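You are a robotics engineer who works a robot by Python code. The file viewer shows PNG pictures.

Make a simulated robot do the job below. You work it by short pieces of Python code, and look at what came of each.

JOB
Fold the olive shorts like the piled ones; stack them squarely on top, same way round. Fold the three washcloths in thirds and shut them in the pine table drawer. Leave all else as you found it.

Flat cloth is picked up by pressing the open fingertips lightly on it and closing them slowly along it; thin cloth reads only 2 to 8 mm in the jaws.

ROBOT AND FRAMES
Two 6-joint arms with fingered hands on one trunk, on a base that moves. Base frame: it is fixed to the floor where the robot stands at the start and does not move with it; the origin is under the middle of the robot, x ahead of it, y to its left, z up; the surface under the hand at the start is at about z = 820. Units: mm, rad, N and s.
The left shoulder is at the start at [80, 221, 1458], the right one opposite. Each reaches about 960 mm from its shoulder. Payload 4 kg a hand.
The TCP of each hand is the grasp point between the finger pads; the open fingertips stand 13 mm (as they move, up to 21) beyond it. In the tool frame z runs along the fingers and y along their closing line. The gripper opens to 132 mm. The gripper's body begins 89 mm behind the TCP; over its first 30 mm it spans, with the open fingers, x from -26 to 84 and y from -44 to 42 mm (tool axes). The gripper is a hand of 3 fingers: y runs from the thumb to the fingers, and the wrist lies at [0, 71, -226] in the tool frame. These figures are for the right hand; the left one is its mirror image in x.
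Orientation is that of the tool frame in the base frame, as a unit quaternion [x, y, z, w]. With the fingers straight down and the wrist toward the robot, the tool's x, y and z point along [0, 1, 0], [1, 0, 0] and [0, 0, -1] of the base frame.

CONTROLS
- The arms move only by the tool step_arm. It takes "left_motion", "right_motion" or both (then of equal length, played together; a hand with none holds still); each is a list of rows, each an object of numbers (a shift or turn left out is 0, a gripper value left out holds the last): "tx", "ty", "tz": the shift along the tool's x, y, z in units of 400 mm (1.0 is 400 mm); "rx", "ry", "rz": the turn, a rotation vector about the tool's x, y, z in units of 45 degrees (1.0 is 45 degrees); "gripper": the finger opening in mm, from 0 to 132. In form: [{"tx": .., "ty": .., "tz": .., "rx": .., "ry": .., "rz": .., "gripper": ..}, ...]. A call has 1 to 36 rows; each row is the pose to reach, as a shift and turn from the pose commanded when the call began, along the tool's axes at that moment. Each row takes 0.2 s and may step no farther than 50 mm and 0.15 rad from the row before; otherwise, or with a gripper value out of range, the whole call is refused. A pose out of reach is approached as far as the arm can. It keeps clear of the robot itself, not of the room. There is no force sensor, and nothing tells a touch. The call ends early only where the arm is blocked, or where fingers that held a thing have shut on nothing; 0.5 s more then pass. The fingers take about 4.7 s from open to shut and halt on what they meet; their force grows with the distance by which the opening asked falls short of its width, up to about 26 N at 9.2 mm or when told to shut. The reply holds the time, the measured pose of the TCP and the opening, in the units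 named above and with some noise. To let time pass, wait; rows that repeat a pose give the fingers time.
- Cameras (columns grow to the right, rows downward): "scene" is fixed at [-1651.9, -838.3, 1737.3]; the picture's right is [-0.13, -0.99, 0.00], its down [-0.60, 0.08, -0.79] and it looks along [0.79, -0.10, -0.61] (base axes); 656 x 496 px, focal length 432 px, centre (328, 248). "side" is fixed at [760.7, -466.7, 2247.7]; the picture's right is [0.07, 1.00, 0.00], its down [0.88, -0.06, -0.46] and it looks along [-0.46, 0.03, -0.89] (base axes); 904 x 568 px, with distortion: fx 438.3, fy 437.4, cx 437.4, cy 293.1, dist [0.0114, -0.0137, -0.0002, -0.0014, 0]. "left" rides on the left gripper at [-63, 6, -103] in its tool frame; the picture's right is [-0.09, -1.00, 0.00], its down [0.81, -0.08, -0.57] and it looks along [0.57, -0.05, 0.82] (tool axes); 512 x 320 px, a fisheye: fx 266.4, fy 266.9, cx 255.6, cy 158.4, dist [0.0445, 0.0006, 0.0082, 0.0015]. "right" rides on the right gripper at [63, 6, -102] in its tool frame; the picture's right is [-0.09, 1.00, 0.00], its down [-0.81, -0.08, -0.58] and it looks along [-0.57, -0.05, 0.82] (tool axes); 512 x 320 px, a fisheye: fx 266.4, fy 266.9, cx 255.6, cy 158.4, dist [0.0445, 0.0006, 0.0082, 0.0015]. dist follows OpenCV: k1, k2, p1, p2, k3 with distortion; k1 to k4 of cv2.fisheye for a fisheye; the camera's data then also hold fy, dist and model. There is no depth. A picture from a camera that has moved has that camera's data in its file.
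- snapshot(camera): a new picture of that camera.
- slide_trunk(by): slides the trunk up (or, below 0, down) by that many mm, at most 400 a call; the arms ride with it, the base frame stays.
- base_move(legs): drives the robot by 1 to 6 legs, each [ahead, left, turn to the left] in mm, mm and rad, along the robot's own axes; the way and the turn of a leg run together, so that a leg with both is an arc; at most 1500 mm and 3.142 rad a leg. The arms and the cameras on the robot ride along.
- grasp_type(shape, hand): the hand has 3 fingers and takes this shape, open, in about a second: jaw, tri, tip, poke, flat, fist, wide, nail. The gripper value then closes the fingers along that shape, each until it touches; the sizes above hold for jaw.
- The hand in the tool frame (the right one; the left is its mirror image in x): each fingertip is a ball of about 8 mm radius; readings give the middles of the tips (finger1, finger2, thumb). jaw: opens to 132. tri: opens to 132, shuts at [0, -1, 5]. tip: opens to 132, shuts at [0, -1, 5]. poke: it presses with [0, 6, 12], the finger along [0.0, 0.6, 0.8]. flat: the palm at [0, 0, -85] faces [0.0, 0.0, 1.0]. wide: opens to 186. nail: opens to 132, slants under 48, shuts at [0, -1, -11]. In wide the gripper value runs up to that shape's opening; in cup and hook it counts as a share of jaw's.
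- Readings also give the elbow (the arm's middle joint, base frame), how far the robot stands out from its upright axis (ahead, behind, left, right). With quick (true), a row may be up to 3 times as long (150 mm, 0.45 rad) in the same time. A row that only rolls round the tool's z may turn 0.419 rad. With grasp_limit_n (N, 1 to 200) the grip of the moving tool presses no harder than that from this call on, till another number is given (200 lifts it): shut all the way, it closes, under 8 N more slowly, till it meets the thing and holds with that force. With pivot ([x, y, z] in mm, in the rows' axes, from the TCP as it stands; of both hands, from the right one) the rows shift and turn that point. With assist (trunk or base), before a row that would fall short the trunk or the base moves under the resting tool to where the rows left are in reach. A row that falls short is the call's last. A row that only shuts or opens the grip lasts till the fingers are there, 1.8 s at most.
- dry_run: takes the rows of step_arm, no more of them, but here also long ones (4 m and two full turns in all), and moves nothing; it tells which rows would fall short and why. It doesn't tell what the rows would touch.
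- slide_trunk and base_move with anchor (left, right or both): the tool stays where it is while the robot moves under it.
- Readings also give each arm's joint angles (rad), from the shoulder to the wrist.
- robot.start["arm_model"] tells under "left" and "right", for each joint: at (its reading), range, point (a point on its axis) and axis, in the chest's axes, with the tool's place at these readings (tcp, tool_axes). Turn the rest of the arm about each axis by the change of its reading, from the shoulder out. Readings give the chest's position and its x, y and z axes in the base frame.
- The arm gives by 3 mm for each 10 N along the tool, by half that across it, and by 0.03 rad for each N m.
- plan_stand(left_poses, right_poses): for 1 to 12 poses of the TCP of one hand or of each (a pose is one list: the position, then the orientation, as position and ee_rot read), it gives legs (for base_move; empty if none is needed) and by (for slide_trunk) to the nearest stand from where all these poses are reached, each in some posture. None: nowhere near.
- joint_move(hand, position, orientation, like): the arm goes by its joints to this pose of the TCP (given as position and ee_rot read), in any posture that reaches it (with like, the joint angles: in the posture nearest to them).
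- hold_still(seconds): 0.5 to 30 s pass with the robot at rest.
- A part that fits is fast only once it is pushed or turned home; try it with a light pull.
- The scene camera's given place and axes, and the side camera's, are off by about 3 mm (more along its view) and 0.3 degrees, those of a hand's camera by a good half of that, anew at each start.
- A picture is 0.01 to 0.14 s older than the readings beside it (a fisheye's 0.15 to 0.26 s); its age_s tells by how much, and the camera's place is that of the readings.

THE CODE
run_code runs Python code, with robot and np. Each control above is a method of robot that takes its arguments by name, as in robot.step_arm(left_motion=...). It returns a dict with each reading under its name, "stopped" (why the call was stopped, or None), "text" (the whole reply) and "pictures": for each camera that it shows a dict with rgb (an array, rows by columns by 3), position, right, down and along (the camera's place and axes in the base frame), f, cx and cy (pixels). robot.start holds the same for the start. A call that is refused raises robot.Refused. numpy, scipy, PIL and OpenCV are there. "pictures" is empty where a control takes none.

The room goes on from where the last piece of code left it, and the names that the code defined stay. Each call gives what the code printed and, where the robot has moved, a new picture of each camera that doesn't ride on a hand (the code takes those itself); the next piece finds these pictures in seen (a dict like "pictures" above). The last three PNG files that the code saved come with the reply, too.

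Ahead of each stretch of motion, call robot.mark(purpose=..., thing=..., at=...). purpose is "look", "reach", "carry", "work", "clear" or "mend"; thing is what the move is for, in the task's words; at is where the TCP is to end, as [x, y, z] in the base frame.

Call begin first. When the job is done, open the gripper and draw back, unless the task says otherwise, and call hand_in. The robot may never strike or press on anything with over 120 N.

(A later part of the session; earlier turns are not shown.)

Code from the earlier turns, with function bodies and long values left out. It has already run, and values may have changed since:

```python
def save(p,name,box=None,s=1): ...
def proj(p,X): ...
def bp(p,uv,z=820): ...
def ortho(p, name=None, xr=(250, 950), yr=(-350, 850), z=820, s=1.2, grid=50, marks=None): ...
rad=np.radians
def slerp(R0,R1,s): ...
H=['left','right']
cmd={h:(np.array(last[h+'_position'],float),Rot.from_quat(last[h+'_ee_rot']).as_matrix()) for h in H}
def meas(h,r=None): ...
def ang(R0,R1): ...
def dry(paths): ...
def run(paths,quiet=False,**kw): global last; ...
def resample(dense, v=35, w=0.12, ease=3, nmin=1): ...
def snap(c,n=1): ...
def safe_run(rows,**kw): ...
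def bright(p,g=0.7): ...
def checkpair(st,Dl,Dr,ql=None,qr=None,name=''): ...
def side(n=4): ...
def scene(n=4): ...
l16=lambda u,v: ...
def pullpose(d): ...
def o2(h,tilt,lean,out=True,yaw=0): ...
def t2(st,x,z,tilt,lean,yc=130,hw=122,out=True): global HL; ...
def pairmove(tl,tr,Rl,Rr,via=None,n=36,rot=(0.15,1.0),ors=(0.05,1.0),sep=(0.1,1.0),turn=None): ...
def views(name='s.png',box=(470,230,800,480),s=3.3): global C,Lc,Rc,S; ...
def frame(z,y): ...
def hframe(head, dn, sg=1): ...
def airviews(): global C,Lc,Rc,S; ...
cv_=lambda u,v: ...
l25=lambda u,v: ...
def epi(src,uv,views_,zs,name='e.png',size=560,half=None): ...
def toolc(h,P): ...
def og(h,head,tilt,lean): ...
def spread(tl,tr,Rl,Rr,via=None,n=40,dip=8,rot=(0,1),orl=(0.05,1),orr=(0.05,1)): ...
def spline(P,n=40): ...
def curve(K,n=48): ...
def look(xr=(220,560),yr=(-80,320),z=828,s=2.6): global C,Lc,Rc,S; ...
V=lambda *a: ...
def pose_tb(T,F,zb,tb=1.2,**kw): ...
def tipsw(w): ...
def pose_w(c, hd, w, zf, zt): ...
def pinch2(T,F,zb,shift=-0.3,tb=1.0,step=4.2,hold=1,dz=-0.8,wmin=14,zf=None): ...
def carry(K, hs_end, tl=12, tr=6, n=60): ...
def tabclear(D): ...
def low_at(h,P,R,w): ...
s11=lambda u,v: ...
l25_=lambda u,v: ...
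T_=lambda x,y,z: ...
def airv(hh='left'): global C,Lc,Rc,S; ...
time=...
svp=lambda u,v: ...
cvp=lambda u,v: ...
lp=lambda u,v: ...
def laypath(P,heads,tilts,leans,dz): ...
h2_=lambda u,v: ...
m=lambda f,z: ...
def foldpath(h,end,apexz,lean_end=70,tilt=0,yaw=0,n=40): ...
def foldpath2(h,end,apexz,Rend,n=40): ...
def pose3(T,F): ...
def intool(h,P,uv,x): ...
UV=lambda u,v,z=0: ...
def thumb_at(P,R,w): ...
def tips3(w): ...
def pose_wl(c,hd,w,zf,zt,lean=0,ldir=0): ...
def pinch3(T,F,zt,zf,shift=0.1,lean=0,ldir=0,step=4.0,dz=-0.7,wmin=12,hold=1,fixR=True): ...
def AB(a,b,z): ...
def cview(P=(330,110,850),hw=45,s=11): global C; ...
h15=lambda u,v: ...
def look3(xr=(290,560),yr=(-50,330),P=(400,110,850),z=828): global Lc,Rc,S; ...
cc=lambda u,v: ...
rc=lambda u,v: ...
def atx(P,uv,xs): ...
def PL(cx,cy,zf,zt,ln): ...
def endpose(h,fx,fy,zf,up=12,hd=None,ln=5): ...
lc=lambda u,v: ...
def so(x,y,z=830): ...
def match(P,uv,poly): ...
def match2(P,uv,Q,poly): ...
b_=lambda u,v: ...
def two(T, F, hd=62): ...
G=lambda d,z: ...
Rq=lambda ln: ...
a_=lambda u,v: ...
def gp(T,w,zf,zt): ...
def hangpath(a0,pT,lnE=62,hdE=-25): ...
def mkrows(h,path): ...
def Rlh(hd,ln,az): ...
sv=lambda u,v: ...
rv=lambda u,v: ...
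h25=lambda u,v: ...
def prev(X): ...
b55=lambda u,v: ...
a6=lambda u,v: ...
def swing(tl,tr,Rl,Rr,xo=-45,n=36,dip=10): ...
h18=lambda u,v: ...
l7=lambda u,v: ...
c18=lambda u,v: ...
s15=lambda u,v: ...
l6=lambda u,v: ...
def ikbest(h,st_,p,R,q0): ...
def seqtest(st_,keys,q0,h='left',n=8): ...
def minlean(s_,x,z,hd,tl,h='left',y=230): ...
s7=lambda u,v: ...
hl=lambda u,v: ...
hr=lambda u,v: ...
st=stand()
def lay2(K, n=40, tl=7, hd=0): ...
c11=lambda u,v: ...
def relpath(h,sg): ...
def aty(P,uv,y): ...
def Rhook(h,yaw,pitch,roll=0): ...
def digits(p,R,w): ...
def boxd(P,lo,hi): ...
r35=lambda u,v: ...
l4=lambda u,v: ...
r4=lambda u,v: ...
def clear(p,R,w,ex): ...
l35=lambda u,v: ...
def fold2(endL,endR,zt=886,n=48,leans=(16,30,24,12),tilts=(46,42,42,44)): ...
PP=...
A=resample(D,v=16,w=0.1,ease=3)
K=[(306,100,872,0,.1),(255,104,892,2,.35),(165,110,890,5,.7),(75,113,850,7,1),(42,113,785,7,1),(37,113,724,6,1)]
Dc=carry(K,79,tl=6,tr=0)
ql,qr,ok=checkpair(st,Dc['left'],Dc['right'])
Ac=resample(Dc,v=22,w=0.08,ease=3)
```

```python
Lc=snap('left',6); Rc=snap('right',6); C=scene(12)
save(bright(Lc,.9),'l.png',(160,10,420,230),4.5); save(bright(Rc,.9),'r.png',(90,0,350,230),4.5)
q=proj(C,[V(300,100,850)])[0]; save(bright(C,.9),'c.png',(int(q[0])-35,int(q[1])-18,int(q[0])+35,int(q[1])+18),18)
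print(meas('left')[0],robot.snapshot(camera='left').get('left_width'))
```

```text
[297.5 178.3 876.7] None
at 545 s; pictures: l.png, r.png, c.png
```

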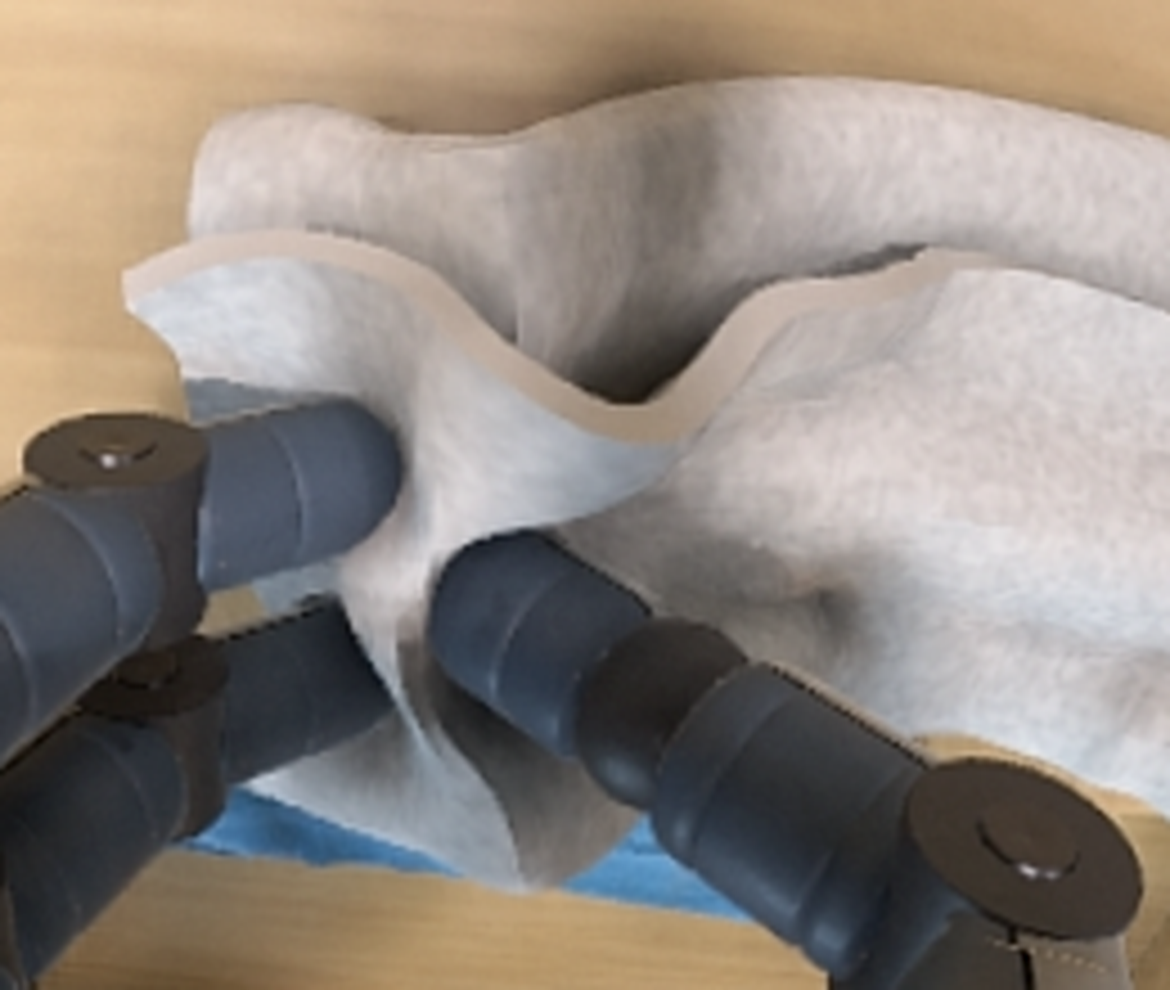

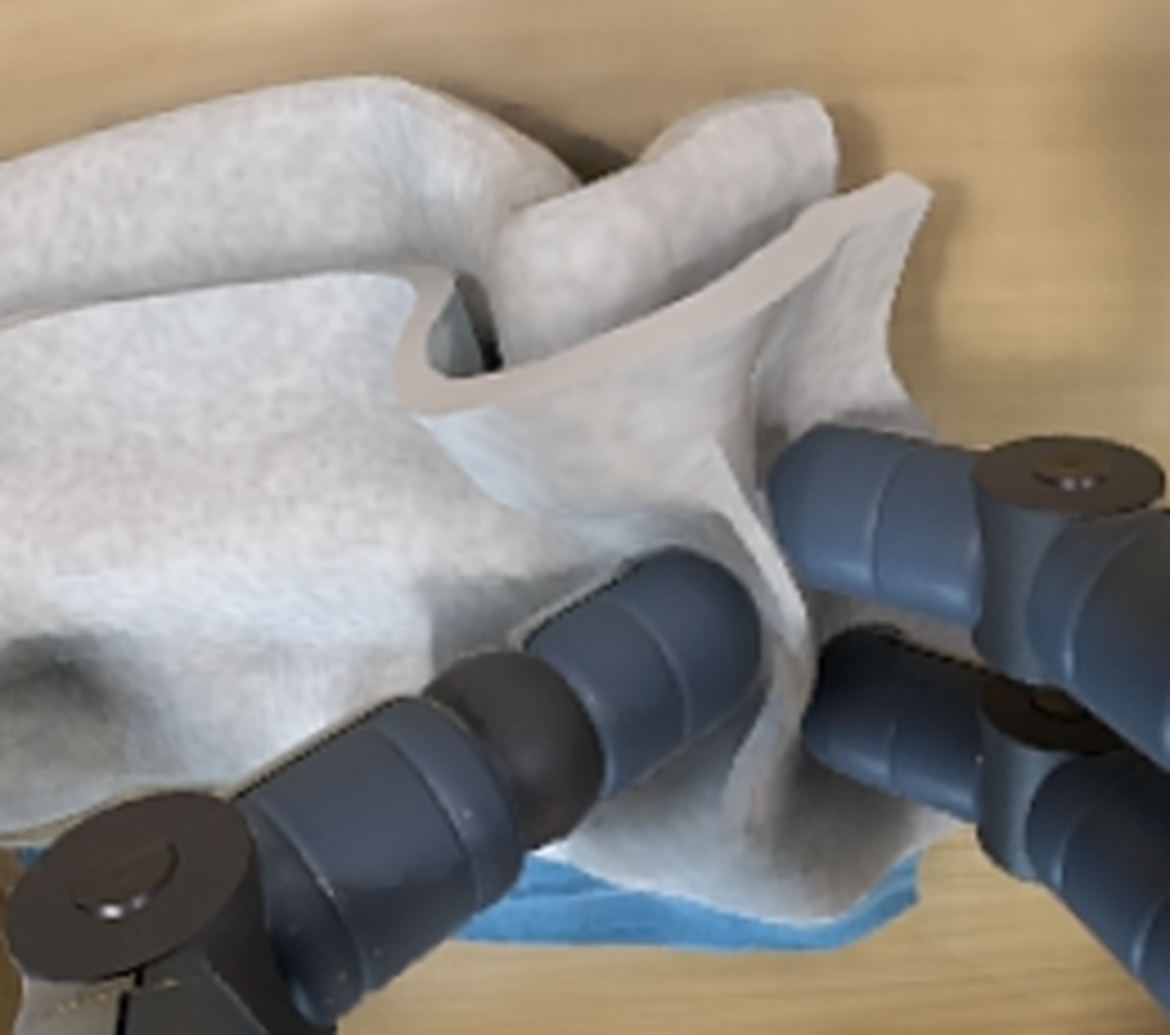

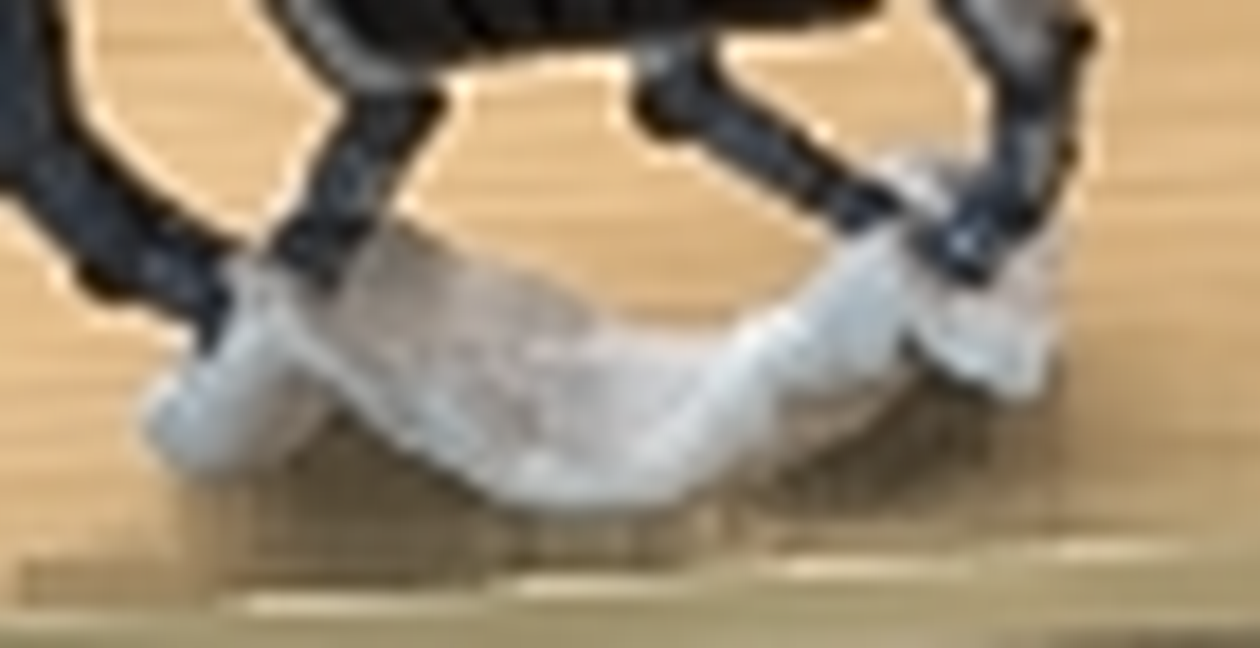

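```python
S=side(10); ortho(bright(S,1.0),'o.png',(230,400),(-30,240),z=845,s=4.5,grid=25)
for nm,P,uv in (('L',Lc,(160+215/4.5,10+125/4.5)),('R',Rc,(90+815/4.5,100/4.5)),('Lr',Lc,(160+480/4.5,10+140/4.5)),('Lh',Lc,(160+125/4.5,10+280/4.5)),('Rh',Rc,(90+915/4.5,180/4.5))):
    print(nm,[(bp(P,uv,z).round().tolist(),bp(S,proj(S,[bp(P,uv,z)])[0],845)[:2].round().tolist()) for z in (825,835,845,855,865)])
```

```text
L [([332.0, 212.0, 825.0], [338.0, 202.0]), ([334.0, 210.0, 835.0], [337.0, 205.0]), ([336.0, 208.0, 845.0], [336.0, 208.0]), ([338.0, 207.0, 855.0], [335.0, 211.0]), ([339.0, 205.0, 865.0], [333.0, 215.0])]
R [([351.0, 10.0, 825.0], [356.0, 3.0]), ([352.0, 11.0, 835.0], [355.0, 7.0]), ([353.0, 11.0, 845.0], [353.0, 11.0]), ([354.0, 12.0, 855.0], [351.0, 16.0]), ([355.0, 13.0, 865.0], [349.0, 20.0])]
Lr [([334.0, 178.0, 825.0], [340.0, 169.0]), ([336.0, 179.0, 835.0], [339.0, 174.0]), ([338.0, 179.0, 845.0], [338.0, 179.0]), ([339.0, 179.0, 855.0], [336.0, 184.0]), ([341.0, 180.0, 865.0], [335.0, 189.0])]
Lh [([310.0, 223.0, 825.0], [316.0, 213.0]), ([313.0, 220.0, 835.0], [317.0, 215.0]), ([317.0, 218.0, 845.0], [317.0, 218.0]), ([320.0, 215.0, 855.0], [317.0, 220.0]), ([323.0, 213.0, 865.0], [317.0, 223.0])]
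Rh [([340.0, -3.0, 825.0], [346.0, -9.0]), ([342.0, -1.0, 835.0], [345.0, -4.0]), ([344.0, 1.0, 845.0], [344.0, 1.0]), ([345.0, 2.0, 855.0], [342.0, 6.0]), ([347.0, 4.0, 865.0], [341.0, 11.0])]
at 545 s; pictures: o.png
```

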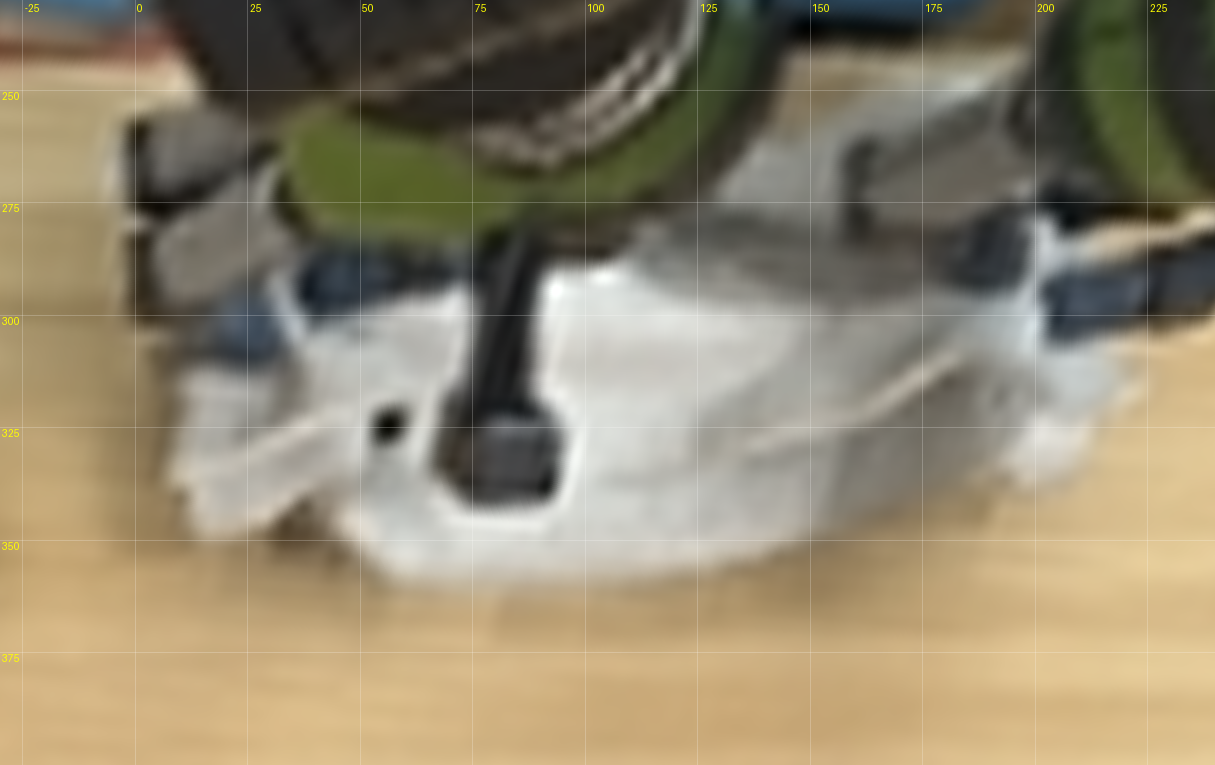

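```python
rows={h:[(cmd[h][0]+V(-16,2+sg*5,30)*s,slerp(cmd[h][1],Ac[h][4][1],s),None) for s in (.2,.5,.8,1)] for h,sg in (('left',1),('right',-1))}
run(rows); time.sleep(.4)
Lc=snap('left',6); Rc=snap('right',6); C=scene(12)
save(bright(Lc,.9),'l.png',(160,10,420,230),4); save(bright(Rc,.9),'r.png',(90,0,350,230),4)
q=proj(C,[V(290,100,860)])[0]; save(bright(C,.9),'c.png',(int(q[0])-35,int(q[1])-18,int(q[0])+35,int(q[1])+18),16)
```

```text
t 547.5 stopped: None stand [-251.1  111.     0.  1475. ]
  left [282.3 185.  905.4] dev [ 0.27 -0.47 -0.67] ang 0.004 w 12.6 q [-0.17  0.19  1.54  0.69 -1.55  1.81] tips [[-12.4, 11.9, 4.7], [12.5, 10.3, 3.8], [-0.2, -7.7, -0.5]]
  right [288.6  19.  906.1] dev [-0.16 -0.3   0.03] ang 0.006 w 14.6 q [-0.13  0.21  1.53  0.66 -1.61  1.74] tips [[11.7, 8.8, 3.1], [-11.2, 10.9, 3.2], [0.4, -8.3, 0.5]]
at 548 s; pictures: scene, side, l.png, r.png, c.png
```

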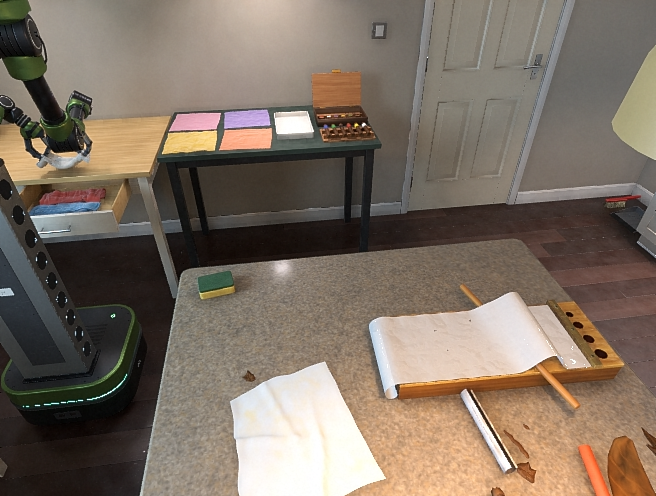

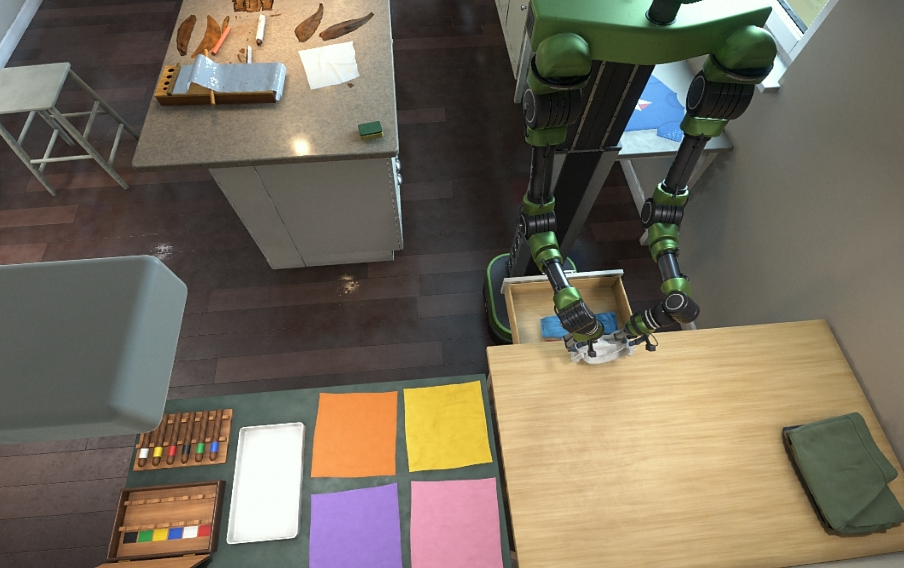

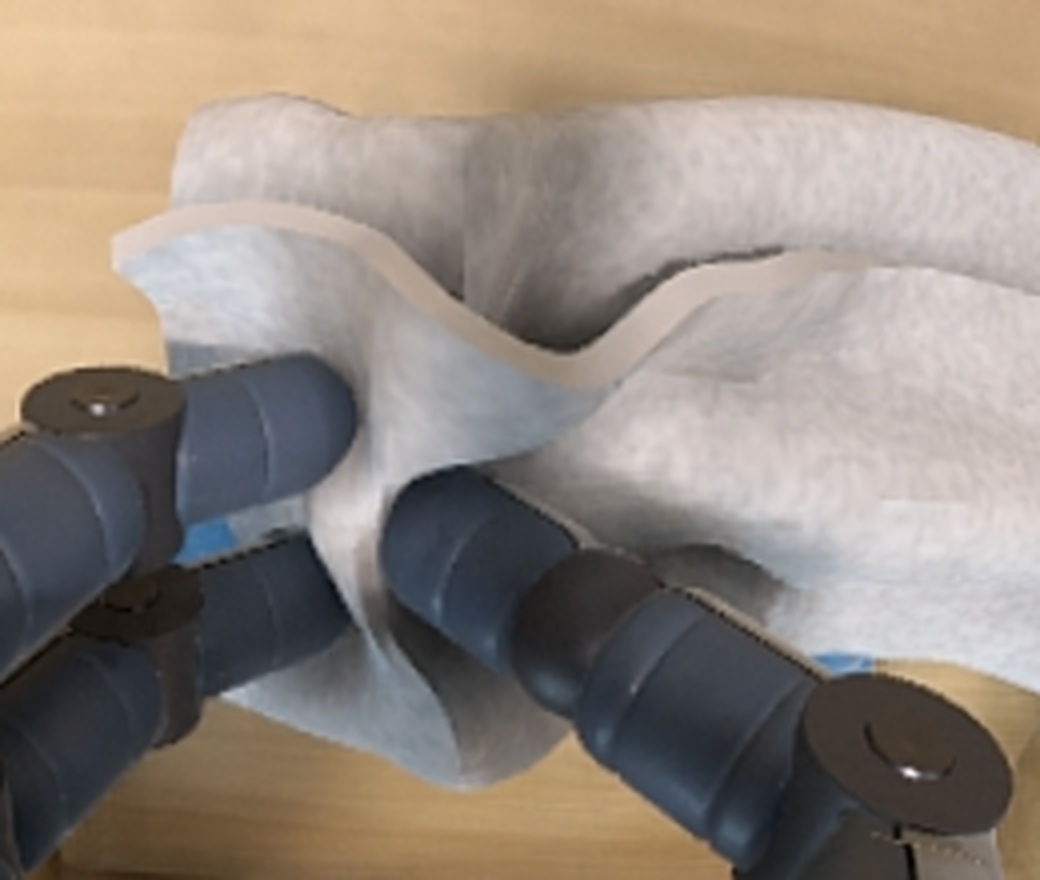

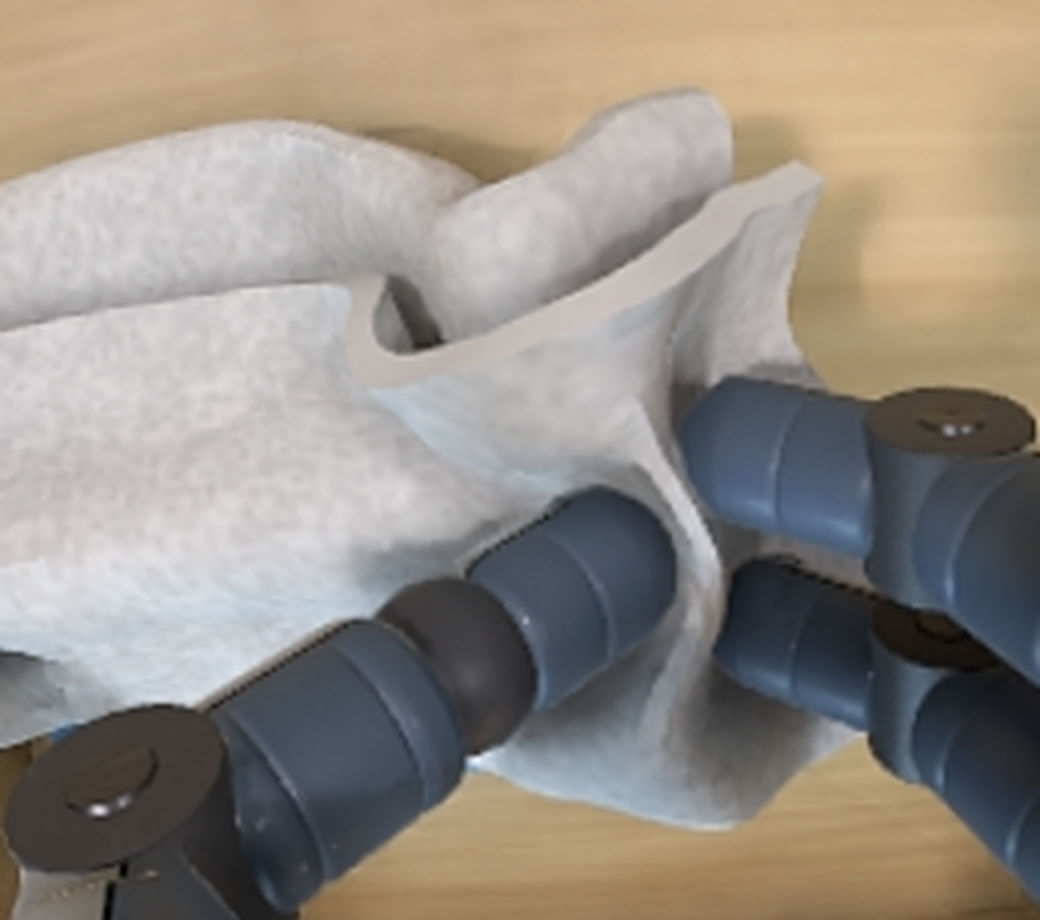

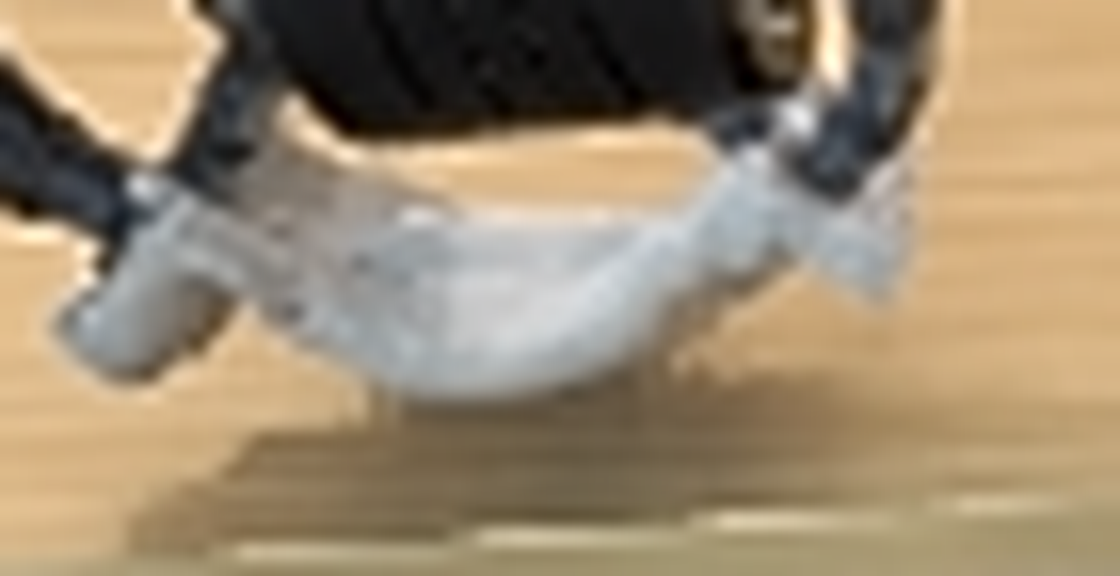

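```python
K=[(215,107,908,3,.3),(130,111,892,5,.65),(66,113,848,6,1),(41,113,785,6,1),(37,113,724,4,1)]
Dc=carry(K,83,tl=6,tr=0)
print(tabclear(Dc)); ql,qr,ok=checkpair(st,Dc['left'],Dc['right'])
if ok:
    safe_run(resample(Dc,v=22,w=0.08,ease=4)); time.sleep(.4)
    look3((-80,220),(-150,330),P=(40,110,730),z=708)
```

```text
(np.float64(115.3), np.float64(26.7))
 errL 0.000 errR 0.000 marL [1.64 0.68 0.57 1.97 0.45 1.19] marR [1.51 0.69 0.56 2.1  0.4  1.21] dist 165
t 552.0 stopped: None stand [-251.1  111.     0.  1475.1]
  left [ 35.8 195.7 724.5] dev [-0.04 -0.29  0.5 ] ang 0.005 w 12.6 q [-0.23 -0.37  1.53  0.89 -1.08  1.36] tips [[-12.0, 11.1, 3.3], [11.9, 8.9, 3.0], [-0.2, -7.7, -0.5]]
  right [ 37.8  29.9 725.5] dev [-0.36 -0.11  1.5 ] ang 0.002 w 14.6 q [-0.33 -0.37  1.56  0.76 -1.02  1.52] tips [[11.7, 8.8, 3.1], [-11.2, 10.9, 3.2], [0.4, -8.3, 0.5]]
at 552 s; pictures: scene, side, o.png, l.png, c.png
```

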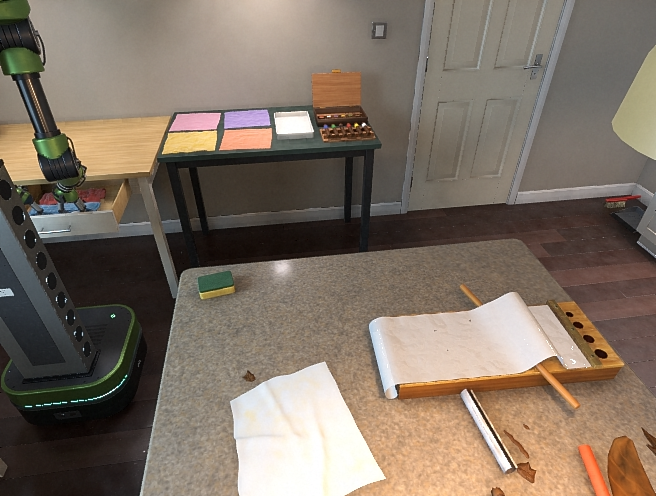

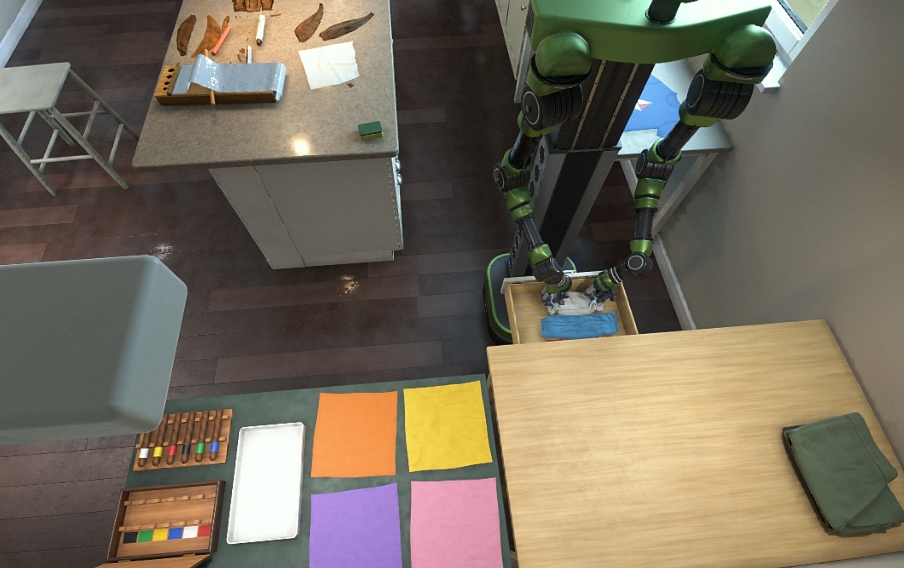

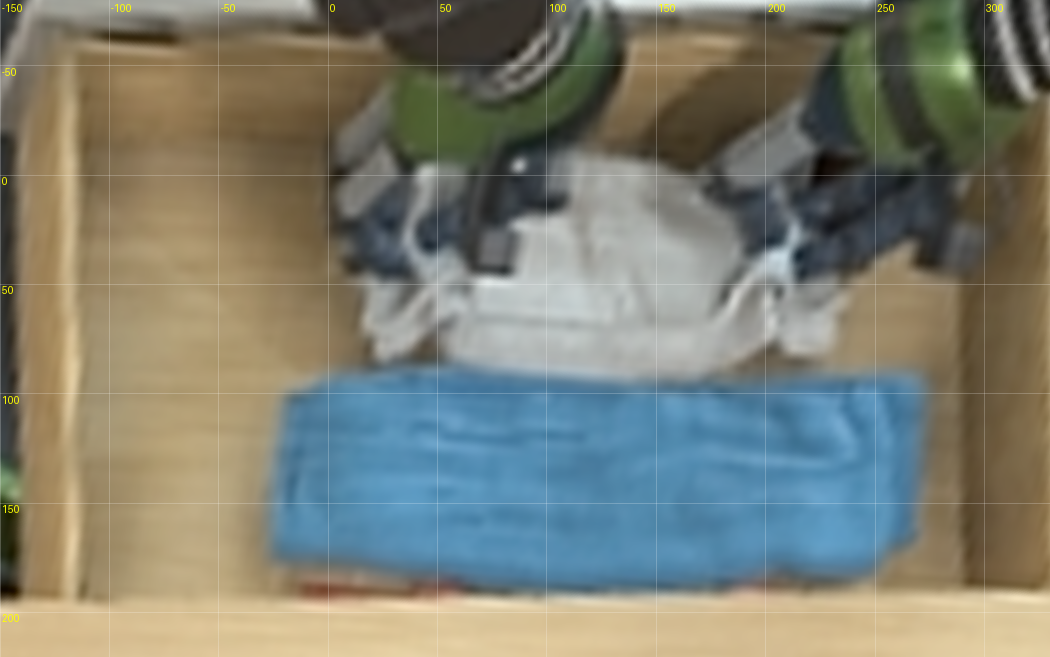

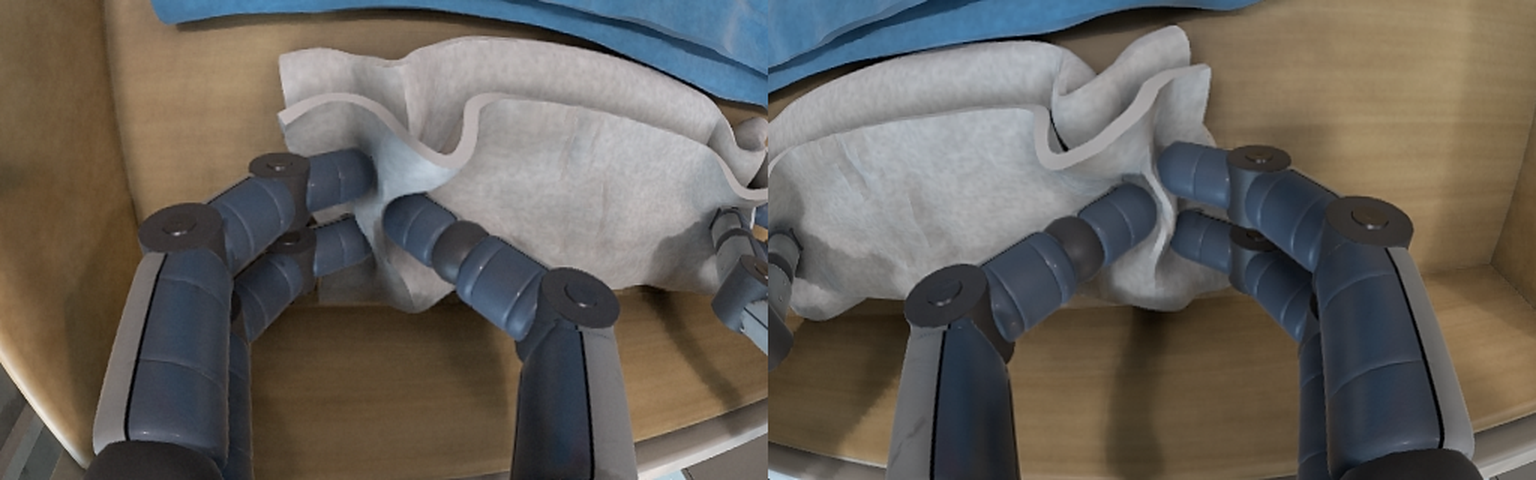

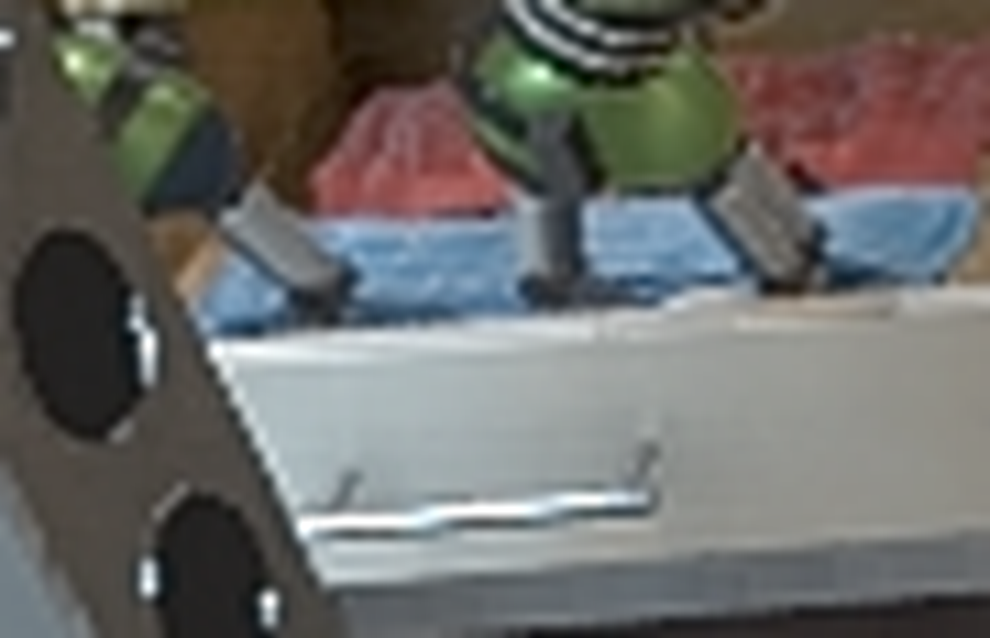

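```python
def fpose(h,fx,fy,zf,up,w,ln=4):
    hd=90.8 if h=='left' else -89.2; d=V(np.cos(rad(hd)),np.sin(rad(hd)),0)
    a=np.sqrt(max((w+16.5)**2-up**2,1))
    return pose_wl((V(fx,fy,0)-d*a/2)[:2],hd,w,zf,zf+up,ln,0)
for h in H:
    p,R=cmd[h]; print(h,(tips3(10)@R.T+p).round(1))
KL=[(35.5,205,711,3,12,20),(35,206,710,4,18,26),(34.5,207,709,5,24,32),(34,208,707.5,7,30,38),(33.5,210,706,10,35,42),(33,215,705,12,39,44),(33,221,705,13,42,44),(33,227,705,13,44,44),(33,232,705,13,44,44),(33,235,705,13,44,44)]
KR=[(38,20,711,2,12,20),(37.5,18,710,3,18,26),(37,16,709,5,24,32),(36.5,14,707.5,7,30,38),(36,10,706,10,35,42),(35.5,2,705,12,39,44),(35,-7,705,13,42,44),(35,-16,705,13,44,44),(35,-23,705,13,44,44),(35,-27,705,13,44,44)]
rows={h:[fpose(h,x,y,z,u,wa)+(float(wc),) for x,y,z,u,wa,wc in K_] for h,K_ in (('left',KL),('right',KR))}
for h in H: print(h,[round(ang(a[1],b[1]),3) for a,b in zip([cmd[h]]+rows[h][:-1],rows[h])],[clear(p,R,g,232)['sideL' if h=='left' else 'sideR'] for p,R,g in rows[h][-2:]])
ql,qr,ok=checkpair(st,rows['left'],rows['right']); print(dry(rows))
```

```text
left [[ 24.2 208.6 718.7]
 [ 48.1 208.6 720.3]
 [ 35.8 182.5 724.6]]
right [[ 50.4  17.  721.7]
 [ 26.4  17.  720. ]
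 [ 38.2  43.5 723.2]]
left [0.112, 0.035, 0.025, 0.04, 0.053, 0.028, 0.009, 0.006, 0.0, 0.0] [[9.2, 8.5, 106.7], [6.2, 5.5, 104.1]]
right [0.043, 0.041, 0.054, 0.04, 0.053, 0.028, 0.009, 0.006, 0.0, 0.0] [[49.8, 49.7, 143.6], [45.8, 45.7, 139.9]]
 errL 0.001 errR 0.001 marL [1.5  0.75 0.99 1.87 0.83 1.44] marR [1.46 0.76 1.   1.89 0.75 1.4 ] dist 149
every row is in reach
left fingertips at the last pose, as now bent (base frame): [[45.0, 217.0, 718.0], [21.0, 214.0, 718.0], [33.0, 198.0, 725.0]]
right fingertips at the last pose, as now bent (base frame): [[47.0, -7.0, 720.0], [23.0, -9.0, 717.0], [34.0, 9.0, 725.0]]
at 552 s; pictures: scene, side
```

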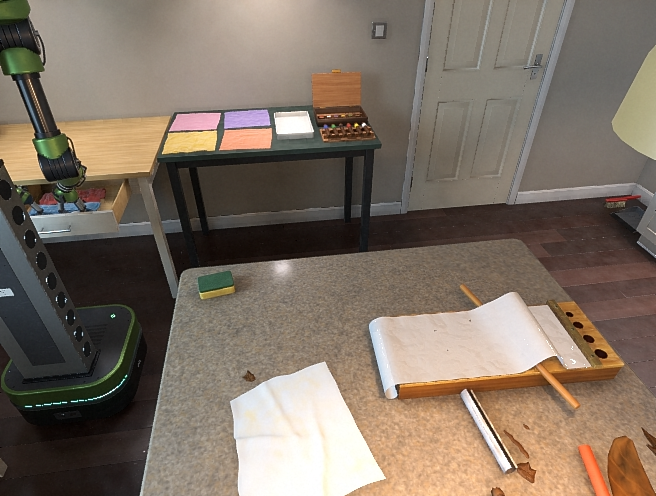

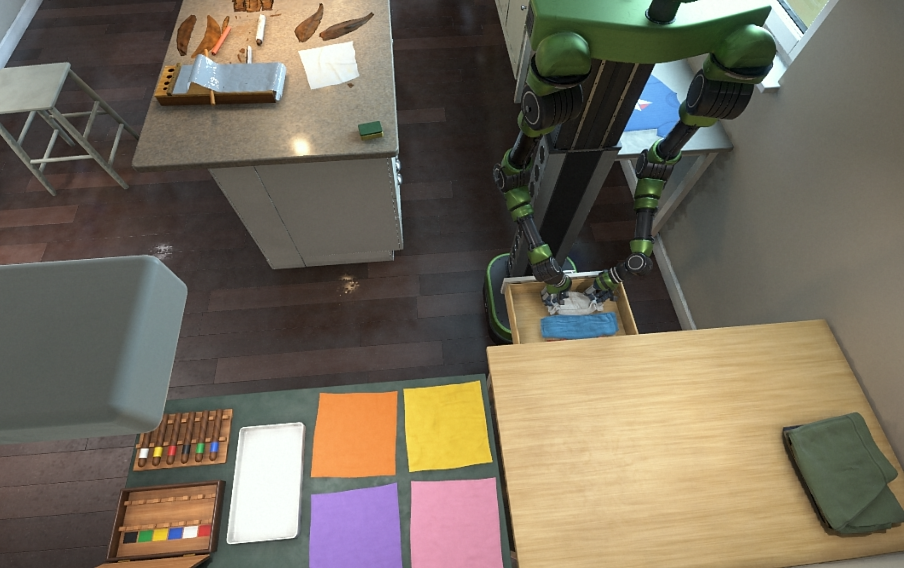

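```python
KL[0]=(35.5,205,711,1.5,12,20)
rows={h:[fpose(h,x,y,z,u,wa)+(float(wc),) for x,y,z,u,wa,wc in K_] for h,K_ in (('left',KL),('right',KR))}
robot.mark(purpose='work',thing='grey washcloth',at=list(map(float,rows['left'][-1][0])))
run(rows); time.sleep(.4)
look3((-80,220),(-150,330),P=(40,110,730),z=708)
```

```text
Traceback (most recent call last):
  File "code302", line 4, in <module>
    run(rows); time.sleep(.4)
    ~~~^^^^^^
  File "code7", line 35, in run
    last=robot.step_arm(**a,**kw)
Refused: row 1 steps farther than a row can; nothing moved
at 552 s; pictures: scene, side
```

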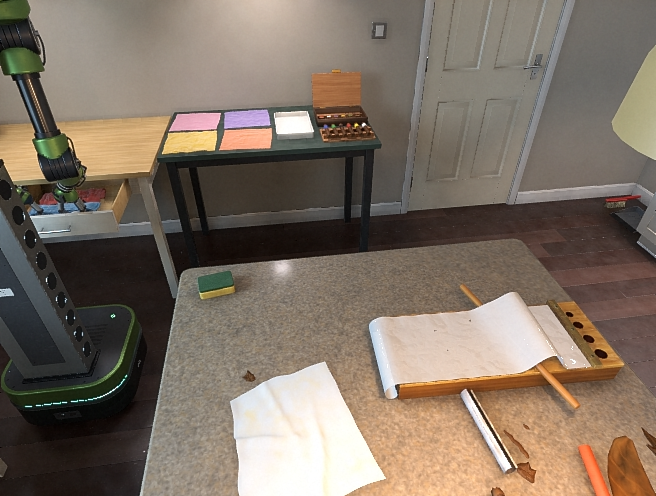

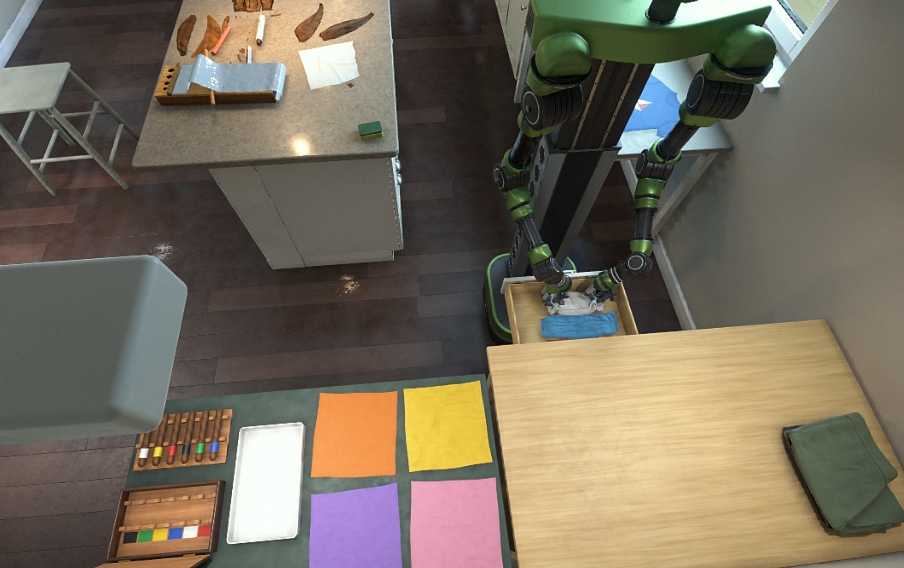

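```python
KL[0]=(35.5,206,711,6,12,20); KL[1]=(35,207,710,7,18,26); KL[2]=(34.5,208,709,8,24,32); KL[3]=(34,209,707.5,9,30,38); KL[4]=(33.5,211,706,11,35,42)
KR[0]=(38,19,711,3.3,12,20); KR[1]=(37.5,17.5,710,4.5,18,26); KR[2]=(37,16,709,6,24,32); KR[3]=(36.5,14,707.5,8,30,38)
rows={h:[fpose(h,x,y,z,u,wa)+(float(wc),) for x,y,z,u,wa,wc in K_] for h,K_ in (('left',KL),('right',KR))}
for h in H: print(h,[round(ang(a[1],b[1]),3) for a,b in zip([cmd[h]]+rows[h][:-1],rows[h])])
run(rows); time.sleep(.4)
look3((-80,220),(-150,330),P=(40,110,730),z=708)
```

```text
left [0.022, 0.017, 0.012, 0.009, 0.029, 0.008, 0.009, 0.006, 0.0, 0.0]
right [0.015, 0.039, 0.035, 0.037, 0.031, 0.028, 0.009, 0.006, 0.0, 0.0]
t 554.7 stopped: None stand [-251.1  111.     0.  1475.1]
  left [ 32.1 205.6 725.4] dev [-0.99 -0.88  1.24] ang 0.001 w 43.4 q [-0.1  -0.38  1.52  0.97 -1.17  1.24] tips [[-11.6, 29.2, 5.3], [12.2, 29.4, 5.4], [0.7, -32.3, 3.7]]
  right [ 33.9   1.4 726.1] dev [-0.4  -0.11  1.94] ang 0.005 w 44.8 q [ 0.   -0.38  1.52  0.94 -1.26  1.18] tips [[11.4, 30.1, 5.0], [-11.0, 29.6, 5.0], [0.1, -31.7, 4.2]]
at 555 s; pictures: scene, side, o.png, l.png, c.png
```

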